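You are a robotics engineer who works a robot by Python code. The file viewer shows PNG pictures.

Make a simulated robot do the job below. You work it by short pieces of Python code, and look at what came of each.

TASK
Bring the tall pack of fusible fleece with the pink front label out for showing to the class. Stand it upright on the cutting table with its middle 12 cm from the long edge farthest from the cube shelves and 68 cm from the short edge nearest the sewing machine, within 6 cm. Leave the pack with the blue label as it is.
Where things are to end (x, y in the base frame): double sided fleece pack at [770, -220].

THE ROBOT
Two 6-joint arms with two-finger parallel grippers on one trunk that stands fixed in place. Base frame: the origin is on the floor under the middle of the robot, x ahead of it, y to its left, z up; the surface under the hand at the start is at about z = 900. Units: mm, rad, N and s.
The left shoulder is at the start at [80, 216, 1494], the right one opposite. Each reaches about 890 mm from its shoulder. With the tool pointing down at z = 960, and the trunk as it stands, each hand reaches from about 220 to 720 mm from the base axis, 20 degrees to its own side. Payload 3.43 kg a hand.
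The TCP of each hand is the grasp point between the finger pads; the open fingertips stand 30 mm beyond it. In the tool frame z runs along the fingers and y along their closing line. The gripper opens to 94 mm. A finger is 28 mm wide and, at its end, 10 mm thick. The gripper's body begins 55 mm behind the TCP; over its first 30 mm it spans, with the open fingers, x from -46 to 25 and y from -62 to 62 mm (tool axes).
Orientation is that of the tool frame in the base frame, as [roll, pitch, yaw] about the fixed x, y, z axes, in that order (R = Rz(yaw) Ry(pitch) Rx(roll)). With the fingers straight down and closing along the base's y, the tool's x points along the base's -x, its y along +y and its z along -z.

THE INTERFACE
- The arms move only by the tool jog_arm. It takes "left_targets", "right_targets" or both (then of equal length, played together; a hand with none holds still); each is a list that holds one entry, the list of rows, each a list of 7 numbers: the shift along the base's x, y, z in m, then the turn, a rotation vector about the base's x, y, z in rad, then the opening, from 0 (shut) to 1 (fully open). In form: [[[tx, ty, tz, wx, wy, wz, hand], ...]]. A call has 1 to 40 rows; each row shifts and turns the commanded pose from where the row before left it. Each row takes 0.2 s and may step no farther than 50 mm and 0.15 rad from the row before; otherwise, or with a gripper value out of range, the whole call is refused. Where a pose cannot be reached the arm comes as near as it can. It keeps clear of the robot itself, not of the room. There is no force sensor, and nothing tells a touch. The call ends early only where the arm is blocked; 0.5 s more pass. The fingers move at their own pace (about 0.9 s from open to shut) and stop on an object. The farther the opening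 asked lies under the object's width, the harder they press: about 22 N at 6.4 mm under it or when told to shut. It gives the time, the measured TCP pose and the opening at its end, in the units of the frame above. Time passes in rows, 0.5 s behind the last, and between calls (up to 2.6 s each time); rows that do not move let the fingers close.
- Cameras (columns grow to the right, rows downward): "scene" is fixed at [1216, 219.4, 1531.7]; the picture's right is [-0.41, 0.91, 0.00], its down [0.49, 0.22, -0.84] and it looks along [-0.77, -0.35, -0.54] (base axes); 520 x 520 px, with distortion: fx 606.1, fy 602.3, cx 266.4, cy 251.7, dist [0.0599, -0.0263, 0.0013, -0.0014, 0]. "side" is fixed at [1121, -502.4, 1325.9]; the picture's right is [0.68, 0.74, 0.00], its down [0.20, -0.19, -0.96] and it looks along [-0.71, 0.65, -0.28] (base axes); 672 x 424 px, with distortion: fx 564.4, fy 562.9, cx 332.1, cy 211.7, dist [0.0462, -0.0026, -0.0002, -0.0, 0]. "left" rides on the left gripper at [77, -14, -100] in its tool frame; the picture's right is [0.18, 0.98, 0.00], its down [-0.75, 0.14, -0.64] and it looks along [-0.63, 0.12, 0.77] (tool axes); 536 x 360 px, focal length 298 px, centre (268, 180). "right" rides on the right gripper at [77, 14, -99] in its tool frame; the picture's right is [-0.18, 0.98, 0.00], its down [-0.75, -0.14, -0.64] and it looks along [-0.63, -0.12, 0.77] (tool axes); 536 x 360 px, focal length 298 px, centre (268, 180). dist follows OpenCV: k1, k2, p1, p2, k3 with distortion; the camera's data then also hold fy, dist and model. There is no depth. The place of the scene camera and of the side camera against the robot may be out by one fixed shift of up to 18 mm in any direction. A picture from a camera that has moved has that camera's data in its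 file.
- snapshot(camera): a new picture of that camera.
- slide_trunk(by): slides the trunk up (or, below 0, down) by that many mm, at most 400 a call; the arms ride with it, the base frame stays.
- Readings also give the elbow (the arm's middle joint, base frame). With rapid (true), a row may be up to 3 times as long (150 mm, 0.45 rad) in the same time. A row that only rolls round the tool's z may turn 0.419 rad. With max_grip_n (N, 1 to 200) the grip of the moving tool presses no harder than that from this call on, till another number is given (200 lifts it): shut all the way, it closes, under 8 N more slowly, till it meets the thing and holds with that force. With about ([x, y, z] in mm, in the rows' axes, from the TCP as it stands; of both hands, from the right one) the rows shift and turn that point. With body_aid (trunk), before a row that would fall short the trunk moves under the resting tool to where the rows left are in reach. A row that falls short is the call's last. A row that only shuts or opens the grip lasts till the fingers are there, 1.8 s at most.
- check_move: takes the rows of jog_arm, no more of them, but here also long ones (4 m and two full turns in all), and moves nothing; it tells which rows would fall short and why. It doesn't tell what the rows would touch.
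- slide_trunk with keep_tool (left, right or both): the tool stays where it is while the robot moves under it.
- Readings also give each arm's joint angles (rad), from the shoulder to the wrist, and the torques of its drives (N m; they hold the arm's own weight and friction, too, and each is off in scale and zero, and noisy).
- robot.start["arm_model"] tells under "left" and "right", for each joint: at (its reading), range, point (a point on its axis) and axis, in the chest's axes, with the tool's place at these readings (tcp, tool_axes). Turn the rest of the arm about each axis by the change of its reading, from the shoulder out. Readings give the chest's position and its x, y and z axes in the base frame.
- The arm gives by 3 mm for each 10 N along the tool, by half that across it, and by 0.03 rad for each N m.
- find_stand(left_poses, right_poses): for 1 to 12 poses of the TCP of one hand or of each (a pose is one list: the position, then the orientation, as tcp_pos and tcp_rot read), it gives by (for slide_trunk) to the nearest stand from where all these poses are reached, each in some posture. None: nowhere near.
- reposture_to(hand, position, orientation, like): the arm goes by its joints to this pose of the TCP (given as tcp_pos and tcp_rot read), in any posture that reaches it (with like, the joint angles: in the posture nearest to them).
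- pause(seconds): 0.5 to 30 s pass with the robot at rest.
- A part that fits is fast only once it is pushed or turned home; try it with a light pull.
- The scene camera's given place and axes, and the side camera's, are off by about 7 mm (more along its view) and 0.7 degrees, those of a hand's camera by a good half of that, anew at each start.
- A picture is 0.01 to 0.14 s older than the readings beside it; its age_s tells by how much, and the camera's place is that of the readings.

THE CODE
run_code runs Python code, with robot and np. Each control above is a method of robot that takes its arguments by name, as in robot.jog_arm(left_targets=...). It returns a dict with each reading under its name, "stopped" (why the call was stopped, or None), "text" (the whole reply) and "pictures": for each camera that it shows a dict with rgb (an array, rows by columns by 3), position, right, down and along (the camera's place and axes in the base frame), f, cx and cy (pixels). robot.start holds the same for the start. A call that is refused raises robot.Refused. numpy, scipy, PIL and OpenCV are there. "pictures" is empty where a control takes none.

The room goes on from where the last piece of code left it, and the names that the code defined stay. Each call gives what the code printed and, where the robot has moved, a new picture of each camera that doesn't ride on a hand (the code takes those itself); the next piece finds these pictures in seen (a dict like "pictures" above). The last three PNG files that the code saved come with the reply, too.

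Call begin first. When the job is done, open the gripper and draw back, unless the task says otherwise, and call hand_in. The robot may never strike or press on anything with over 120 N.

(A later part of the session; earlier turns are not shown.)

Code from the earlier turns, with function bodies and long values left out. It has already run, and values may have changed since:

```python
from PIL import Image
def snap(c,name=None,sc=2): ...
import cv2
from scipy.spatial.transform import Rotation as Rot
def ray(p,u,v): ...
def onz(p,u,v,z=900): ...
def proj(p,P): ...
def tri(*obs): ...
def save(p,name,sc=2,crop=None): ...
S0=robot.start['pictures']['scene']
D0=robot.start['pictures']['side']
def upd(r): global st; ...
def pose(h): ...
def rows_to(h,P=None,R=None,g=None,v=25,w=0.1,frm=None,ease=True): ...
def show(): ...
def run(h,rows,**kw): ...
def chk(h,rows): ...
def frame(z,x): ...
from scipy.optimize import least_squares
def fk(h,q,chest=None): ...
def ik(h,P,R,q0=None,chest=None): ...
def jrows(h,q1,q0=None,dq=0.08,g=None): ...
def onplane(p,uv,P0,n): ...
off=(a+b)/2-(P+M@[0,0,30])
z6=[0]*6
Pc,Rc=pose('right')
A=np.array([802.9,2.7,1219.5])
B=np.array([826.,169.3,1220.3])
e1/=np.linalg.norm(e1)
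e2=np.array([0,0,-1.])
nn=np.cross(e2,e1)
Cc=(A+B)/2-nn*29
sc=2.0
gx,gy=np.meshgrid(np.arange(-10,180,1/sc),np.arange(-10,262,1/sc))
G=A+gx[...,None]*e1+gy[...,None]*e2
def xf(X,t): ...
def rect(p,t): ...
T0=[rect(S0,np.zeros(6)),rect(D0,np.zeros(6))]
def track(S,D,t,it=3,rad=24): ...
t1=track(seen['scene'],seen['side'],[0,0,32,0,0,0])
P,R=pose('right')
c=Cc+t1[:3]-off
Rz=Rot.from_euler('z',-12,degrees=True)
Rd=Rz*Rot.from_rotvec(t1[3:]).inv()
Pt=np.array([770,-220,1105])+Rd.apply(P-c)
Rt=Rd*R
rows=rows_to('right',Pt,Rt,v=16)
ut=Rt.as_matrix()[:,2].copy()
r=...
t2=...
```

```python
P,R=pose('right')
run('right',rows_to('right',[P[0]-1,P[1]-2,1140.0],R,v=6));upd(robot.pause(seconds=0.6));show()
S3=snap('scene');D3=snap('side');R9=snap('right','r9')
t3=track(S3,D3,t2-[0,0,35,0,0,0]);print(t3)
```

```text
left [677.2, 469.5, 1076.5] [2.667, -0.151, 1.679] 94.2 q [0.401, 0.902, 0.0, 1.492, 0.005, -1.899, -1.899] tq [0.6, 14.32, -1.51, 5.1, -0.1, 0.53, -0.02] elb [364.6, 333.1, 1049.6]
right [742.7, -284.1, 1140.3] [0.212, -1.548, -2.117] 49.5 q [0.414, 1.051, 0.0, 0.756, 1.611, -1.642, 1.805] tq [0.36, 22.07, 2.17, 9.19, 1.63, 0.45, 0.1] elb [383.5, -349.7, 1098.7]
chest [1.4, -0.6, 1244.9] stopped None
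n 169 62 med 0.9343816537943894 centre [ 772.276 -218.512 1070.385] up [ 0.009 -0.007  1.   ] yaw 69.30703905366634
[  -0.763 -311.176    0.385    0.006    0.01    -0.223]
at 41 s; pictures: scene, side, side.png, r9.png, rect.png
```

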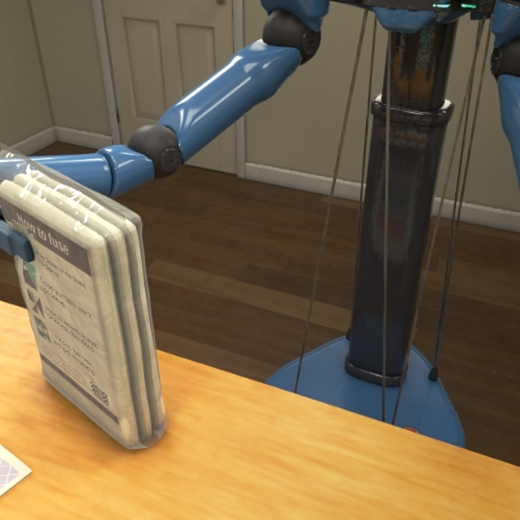

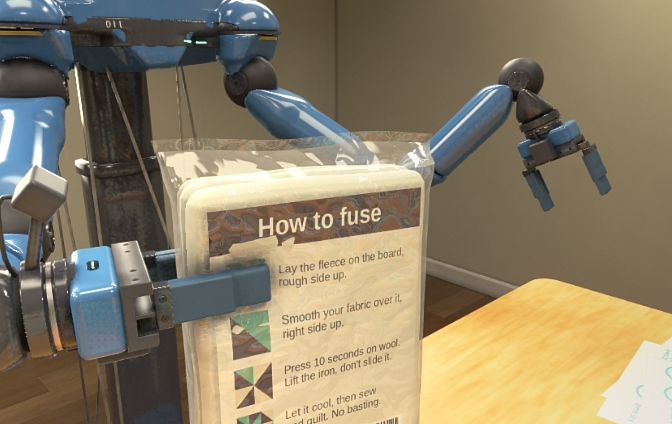

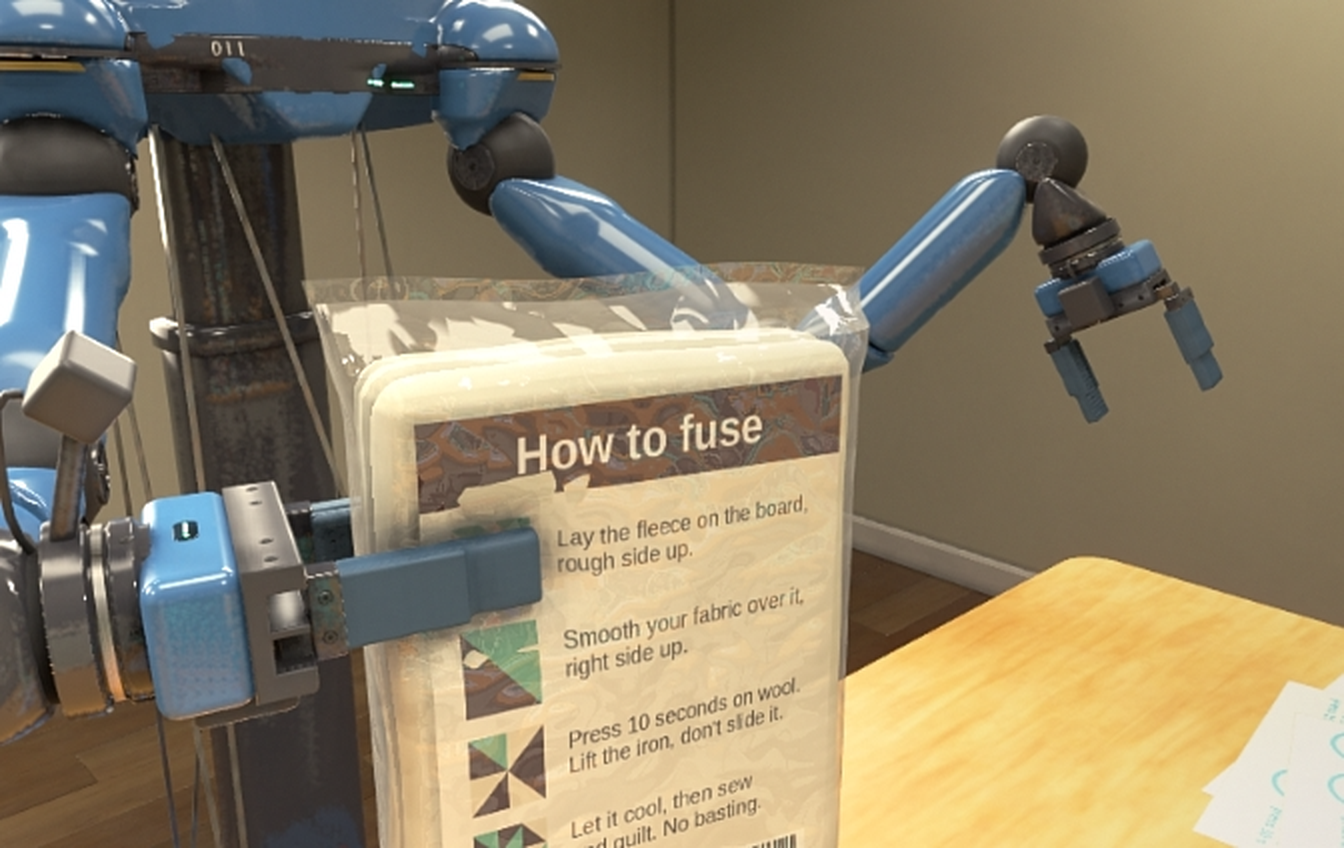

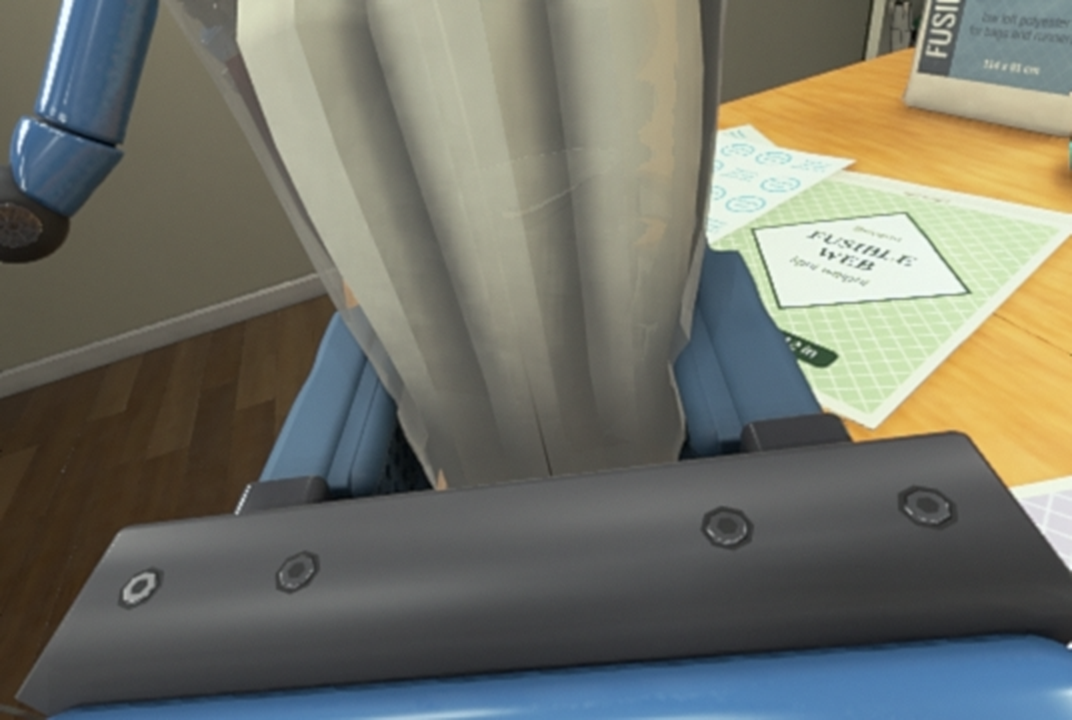

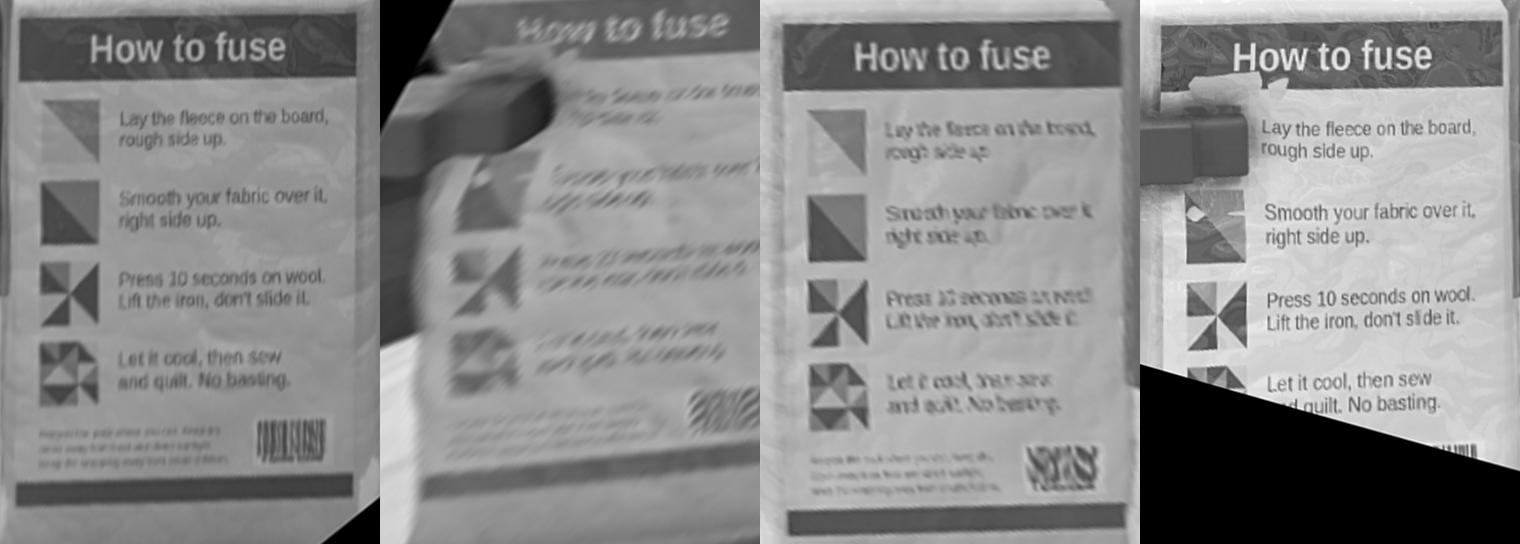

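```python
run('right',[[0,0,-0.0015,0,0,0,0.3],z6+[0.3]]+[z6+[g] for g in(0.45,0.52,0.57,0.62,0.67,0.72,0.78,0.86,1.0,1.0)]);upd(robot.pause(seconds=1.0));show()
S4=snap('scene');D4=snap('side');R10=snap('right','r10')
t4=track(S4,D4,t3);print(t4)
import os;os.remove('rect.png')
```

```text
left [677.1, 469.5, 1076.5] [2.666, -0.151, 1.679] 94.2 q [0.401, 0.902, 0.0, 1.492, 0.005, -1.899, -1.899] tq [0.41, 14.45, -1.42, 5.12, -0.06, 0.49, 0.0] elb [364.6, 333.1, 1049.6]
right [742.6, -283.5, 1138.2] [0.141, -1.548, -2.046] 94.0 q [0.415, 1.047, 0.0, 0.757, 1.609, -1.644, 1.805] tq [0.61, 21.78, 2.37, 8.79, 1.4, 0.4, 0.11] elb [383.9, -351.4, 1095.9]
chest [1.3, -0.5, 1244.9] stopped None
n 165 62 med 0.6405279509691297 centre [ 771.965 -219.243 1071.199] up [ 0.026 -0.017  1.   ] yaw 69.7433822467686
[  -1.074 -311.906    1.199    0.014    0.028   -0.216]
at 45 s; pictures: scene, side, scene.png, side.png, r10.png
```

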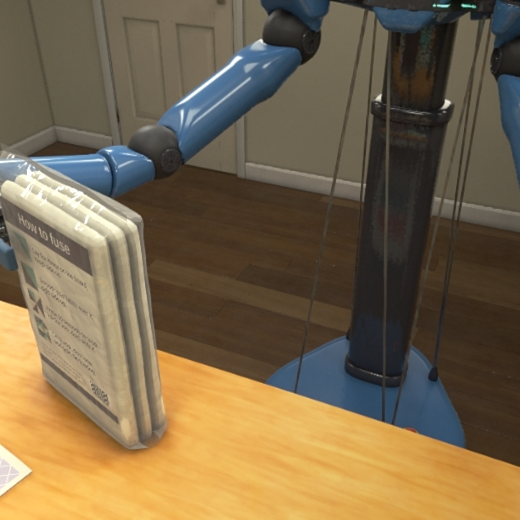

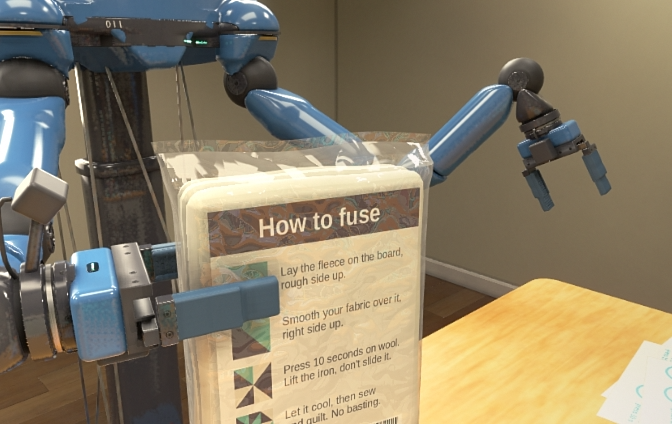

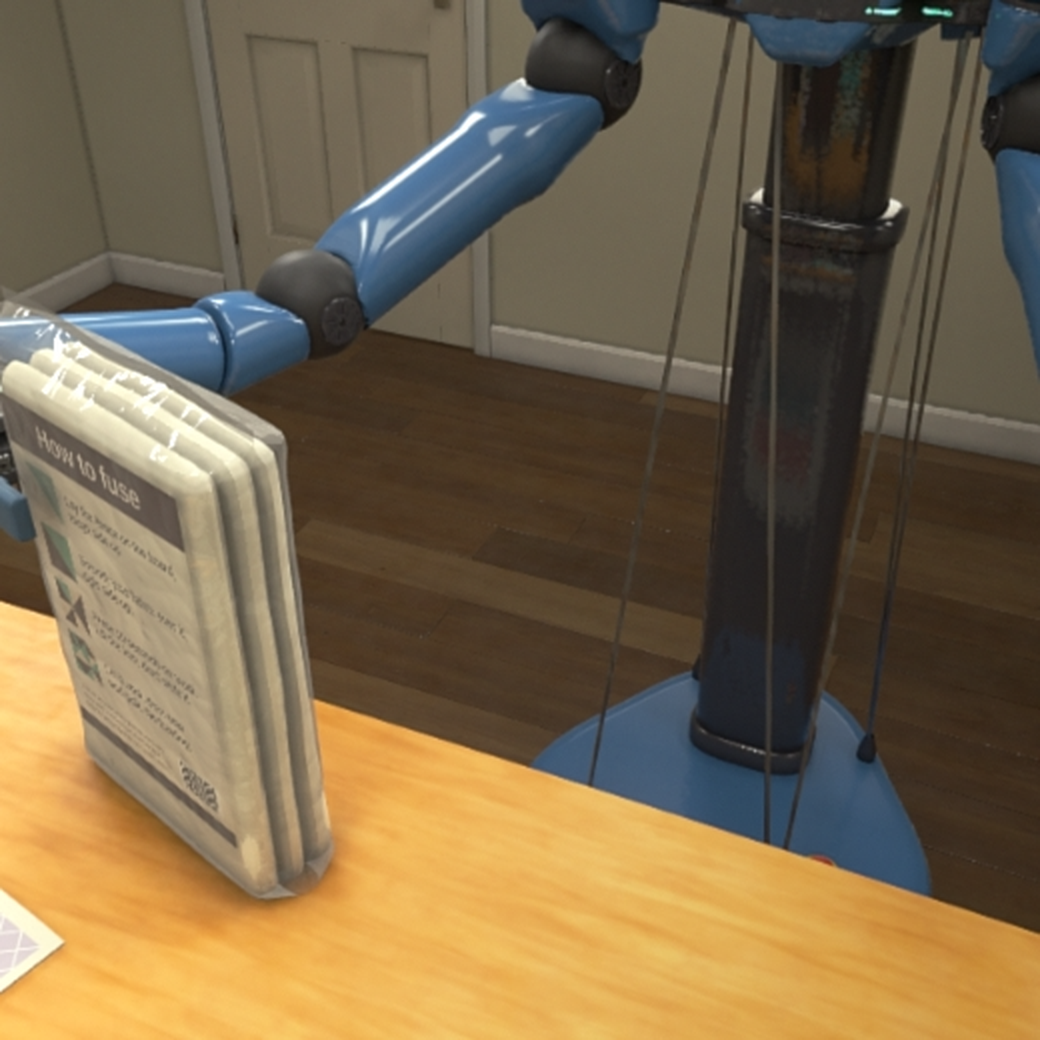

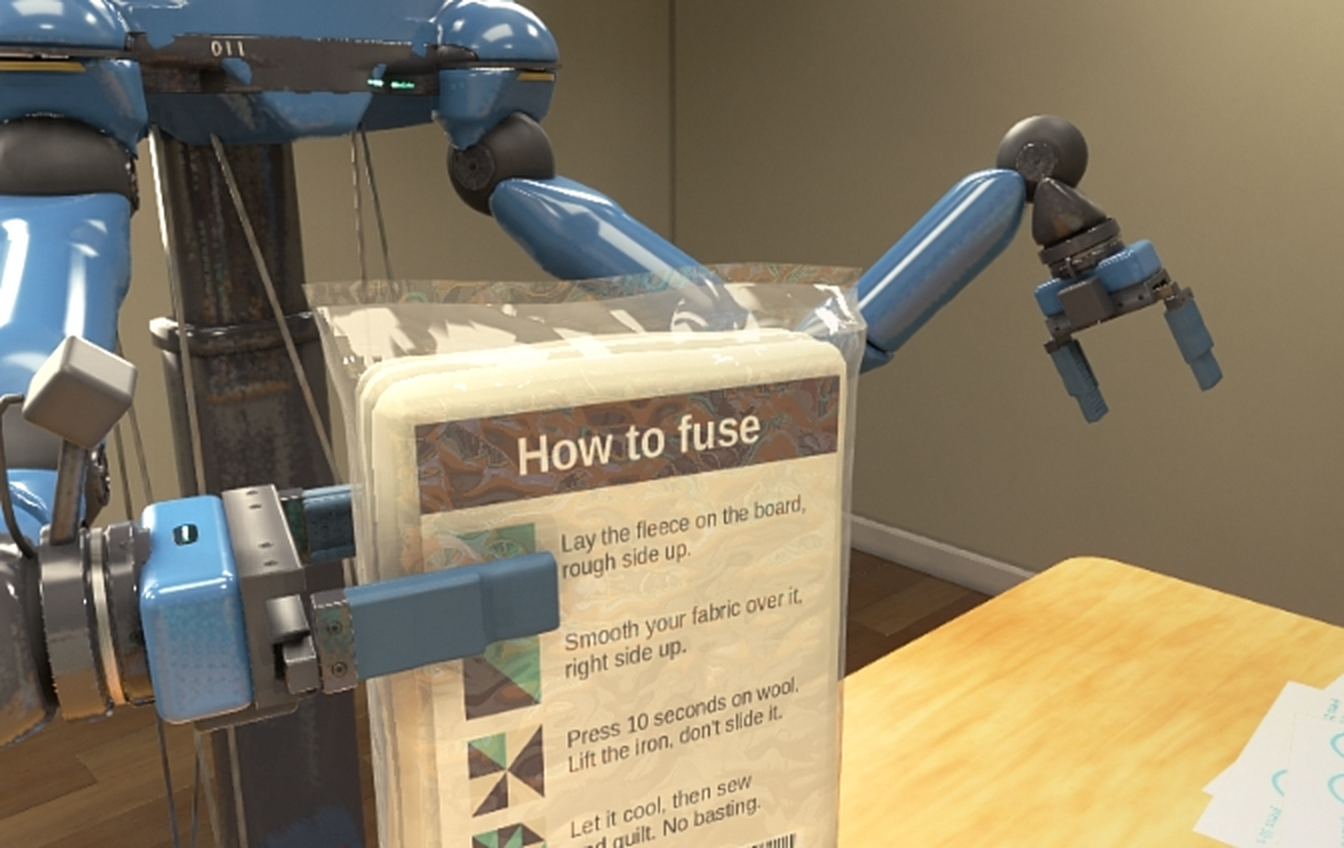

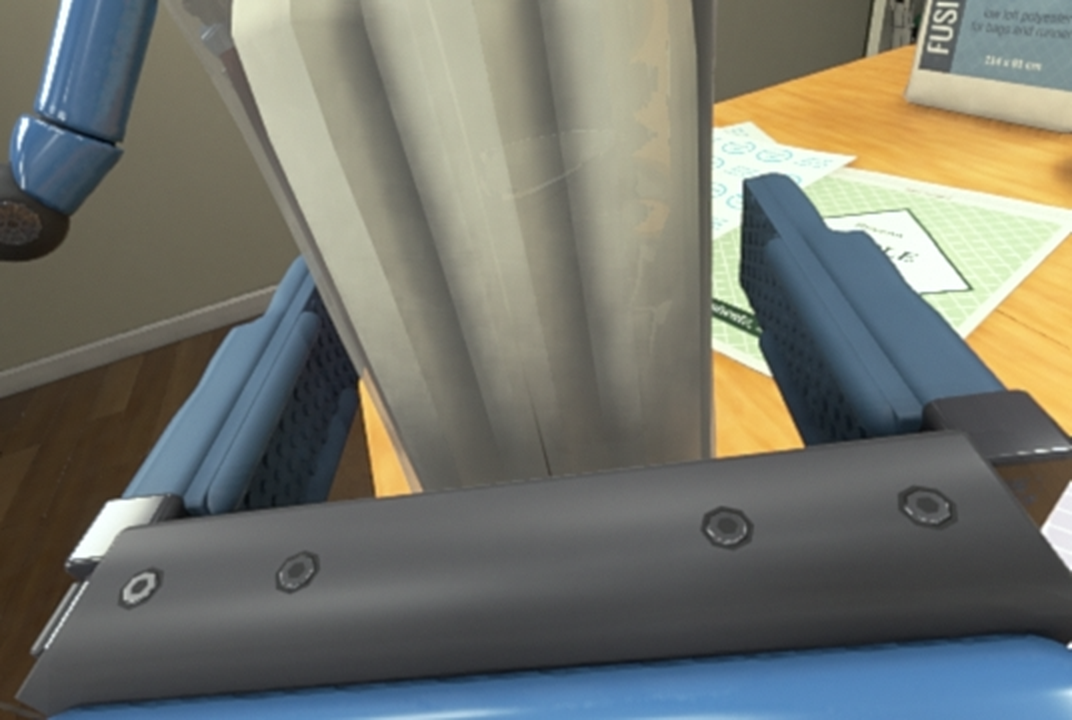

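```python
P,R=pose('right');ut=R.as_matrix()[:,2].copy();ut[2]=0
rows=rows_to('right',P-ut*110,R,v=14);r=chk('right',rows)
if 'every row' in r['text']:
    run('right',rows);show();R11=snap('right','r11')
```

```text
every row is in reach
left [677.0, 469.4, 1076.6] [2.666, -0.151, 1.679] 94.2 q [0.401, 0.902, 0.0, 1.492, 0.005, -1.899, -1.899] tq [0.47, 14.36, -1.14, 4.94, -0.13, 0.54, -0.02] elb [364.6, 333.1, 1049.6]
right [707.8, -387.7, 1137.5] [0.126, -1.547, -2.034] 94.0 q [0.579, 1.175, 0.0, 0.494, 1.618, -1.812, 1.674] tq [0.25, 22.58, 2.13, 8.77, 1.31, 0.14, 0.11] elb [372.8, -409.3, 1137.3]
chest [1.3, -0.6, 1244.9] stopped None
at 48 s; pictures: scene, side, r11.png
```

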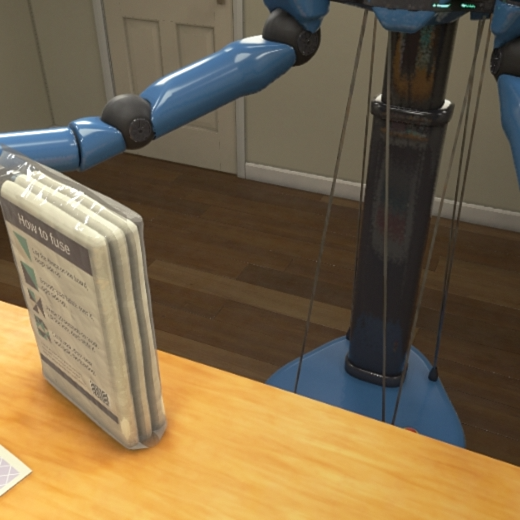

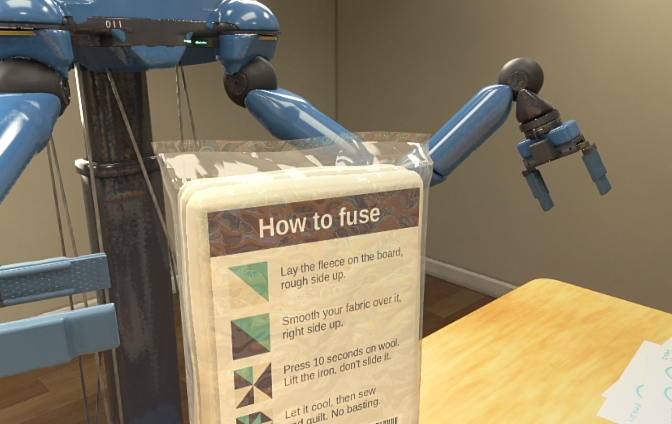

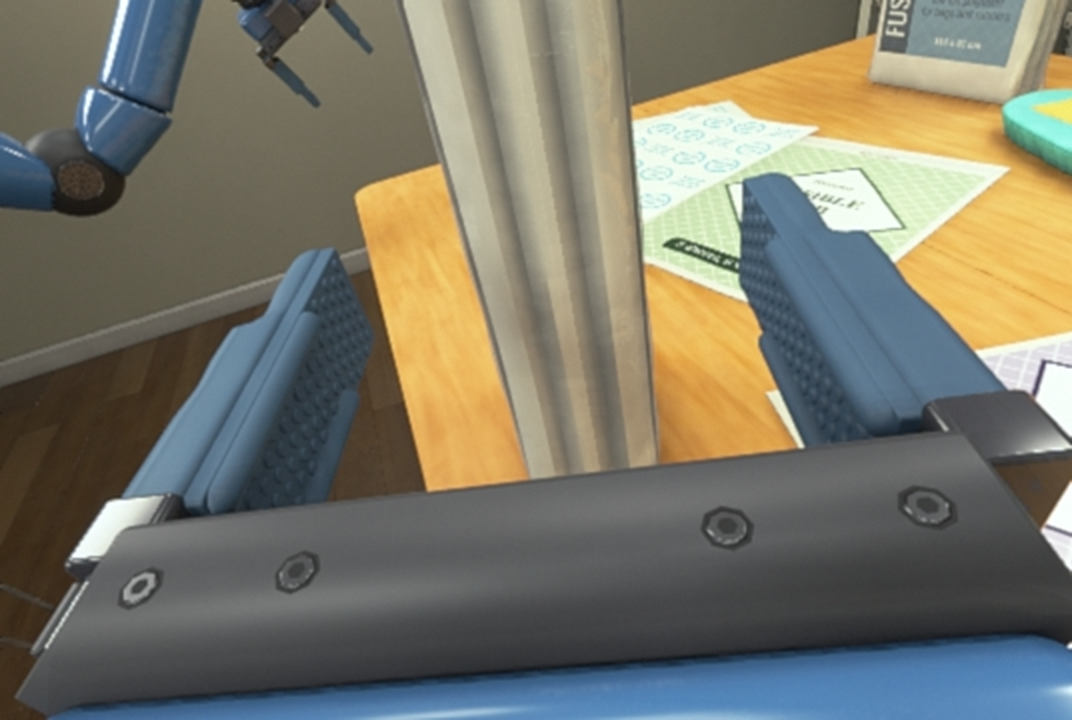

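```python
P,R=pose('right')
R2_=Rot.from_euler('z',-18,degrees=True)*R
rows=rows_to('right',[610,-470,1215],R2_,v=20);r=chk('right',rows)
if 'every row' in r['text']:
    run('right',rows);upd(robot.pause(seconds=3));show();R12=snap('right','r12')
    S5=robot.snapshot(camera='scene')['pictures']['scene'];D5=robot.snapshot(camera='side')['pictures']['side']
    t5=track(S5,D5,t4);os.remove('rect.png')
```

```text
every row is in reach
left [677.0, 469.5, 1076.6] [2.666, -0.151, 1.679] 94.2 q [0.401, 0.902, 0.0, 1.492, 0.005, -1.899, -1.899] tq [0.62, 14.26, -1.51, 5.07, -0.1, 0.53, -0.05] elb [364.6, 333.1, 1049.6]
right [609.7, -470.3, 1216.7] [0.285, -1.549, -2.511] 94.0 q [0.801, 0.895, 0.0, 1.328, 1.679, -1.674, 2.224] tq [0.63, 19.42, 2.27, 7.87, 1.15, 0.84, 0.08] elb [293.8, -436.0, 1048.1]
chest [1.3, -0.6, 1244.9] stopped None
n 172 54 med 0.5839129034762891 centre [ 772.191 -219.548 1071.488] up [ 0.027 -0.018  0.999] yaw 69.81346038028147
at 53 s; pictures: scene, side, r12.png
```

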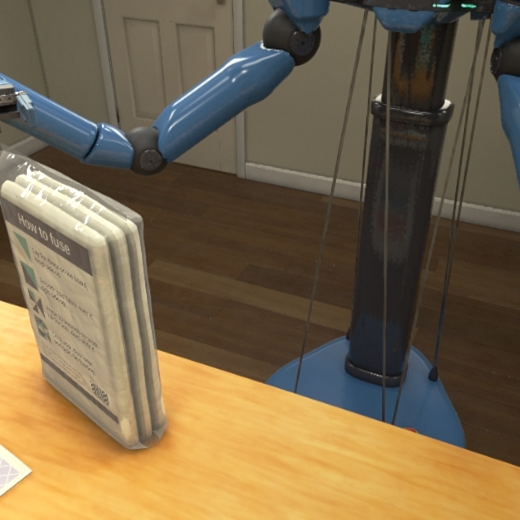

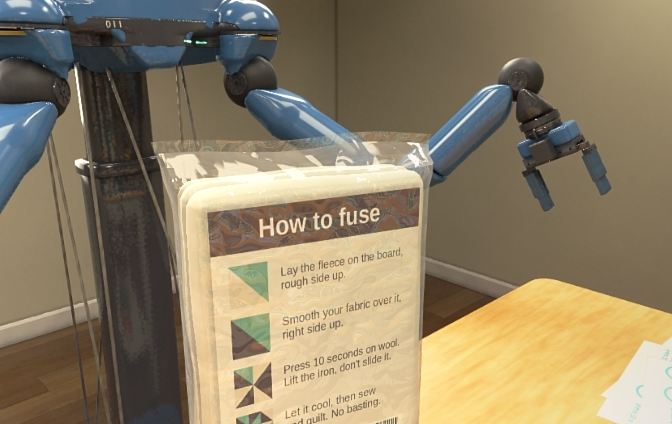

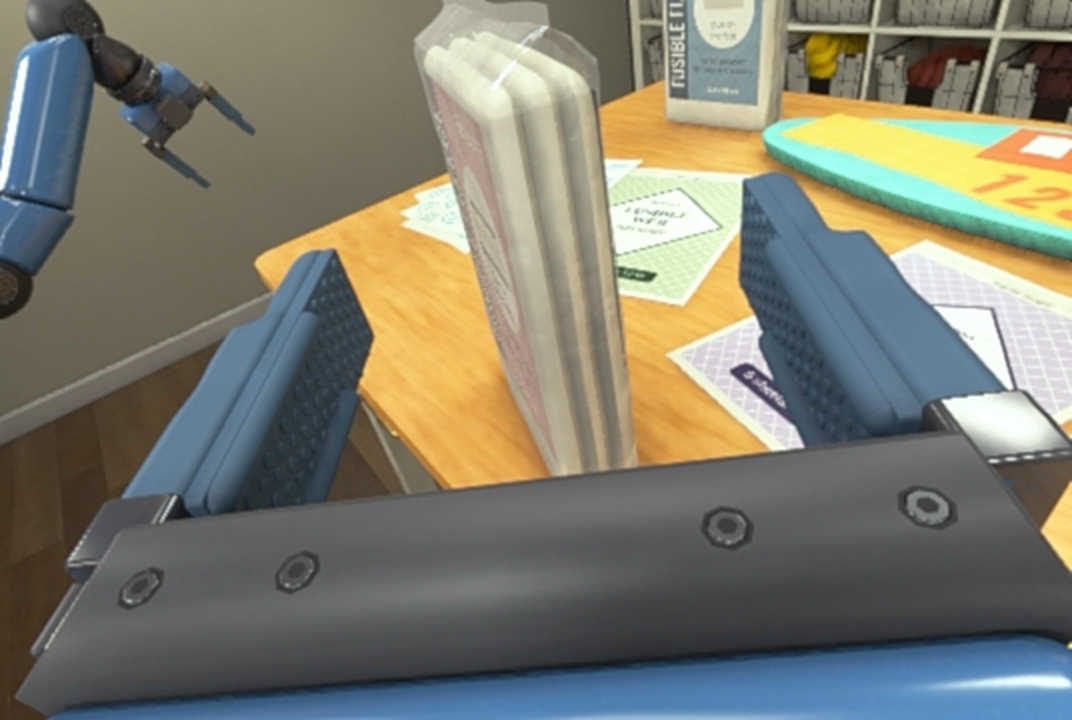

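Request:
hand_in()

```text
Handed in.
```

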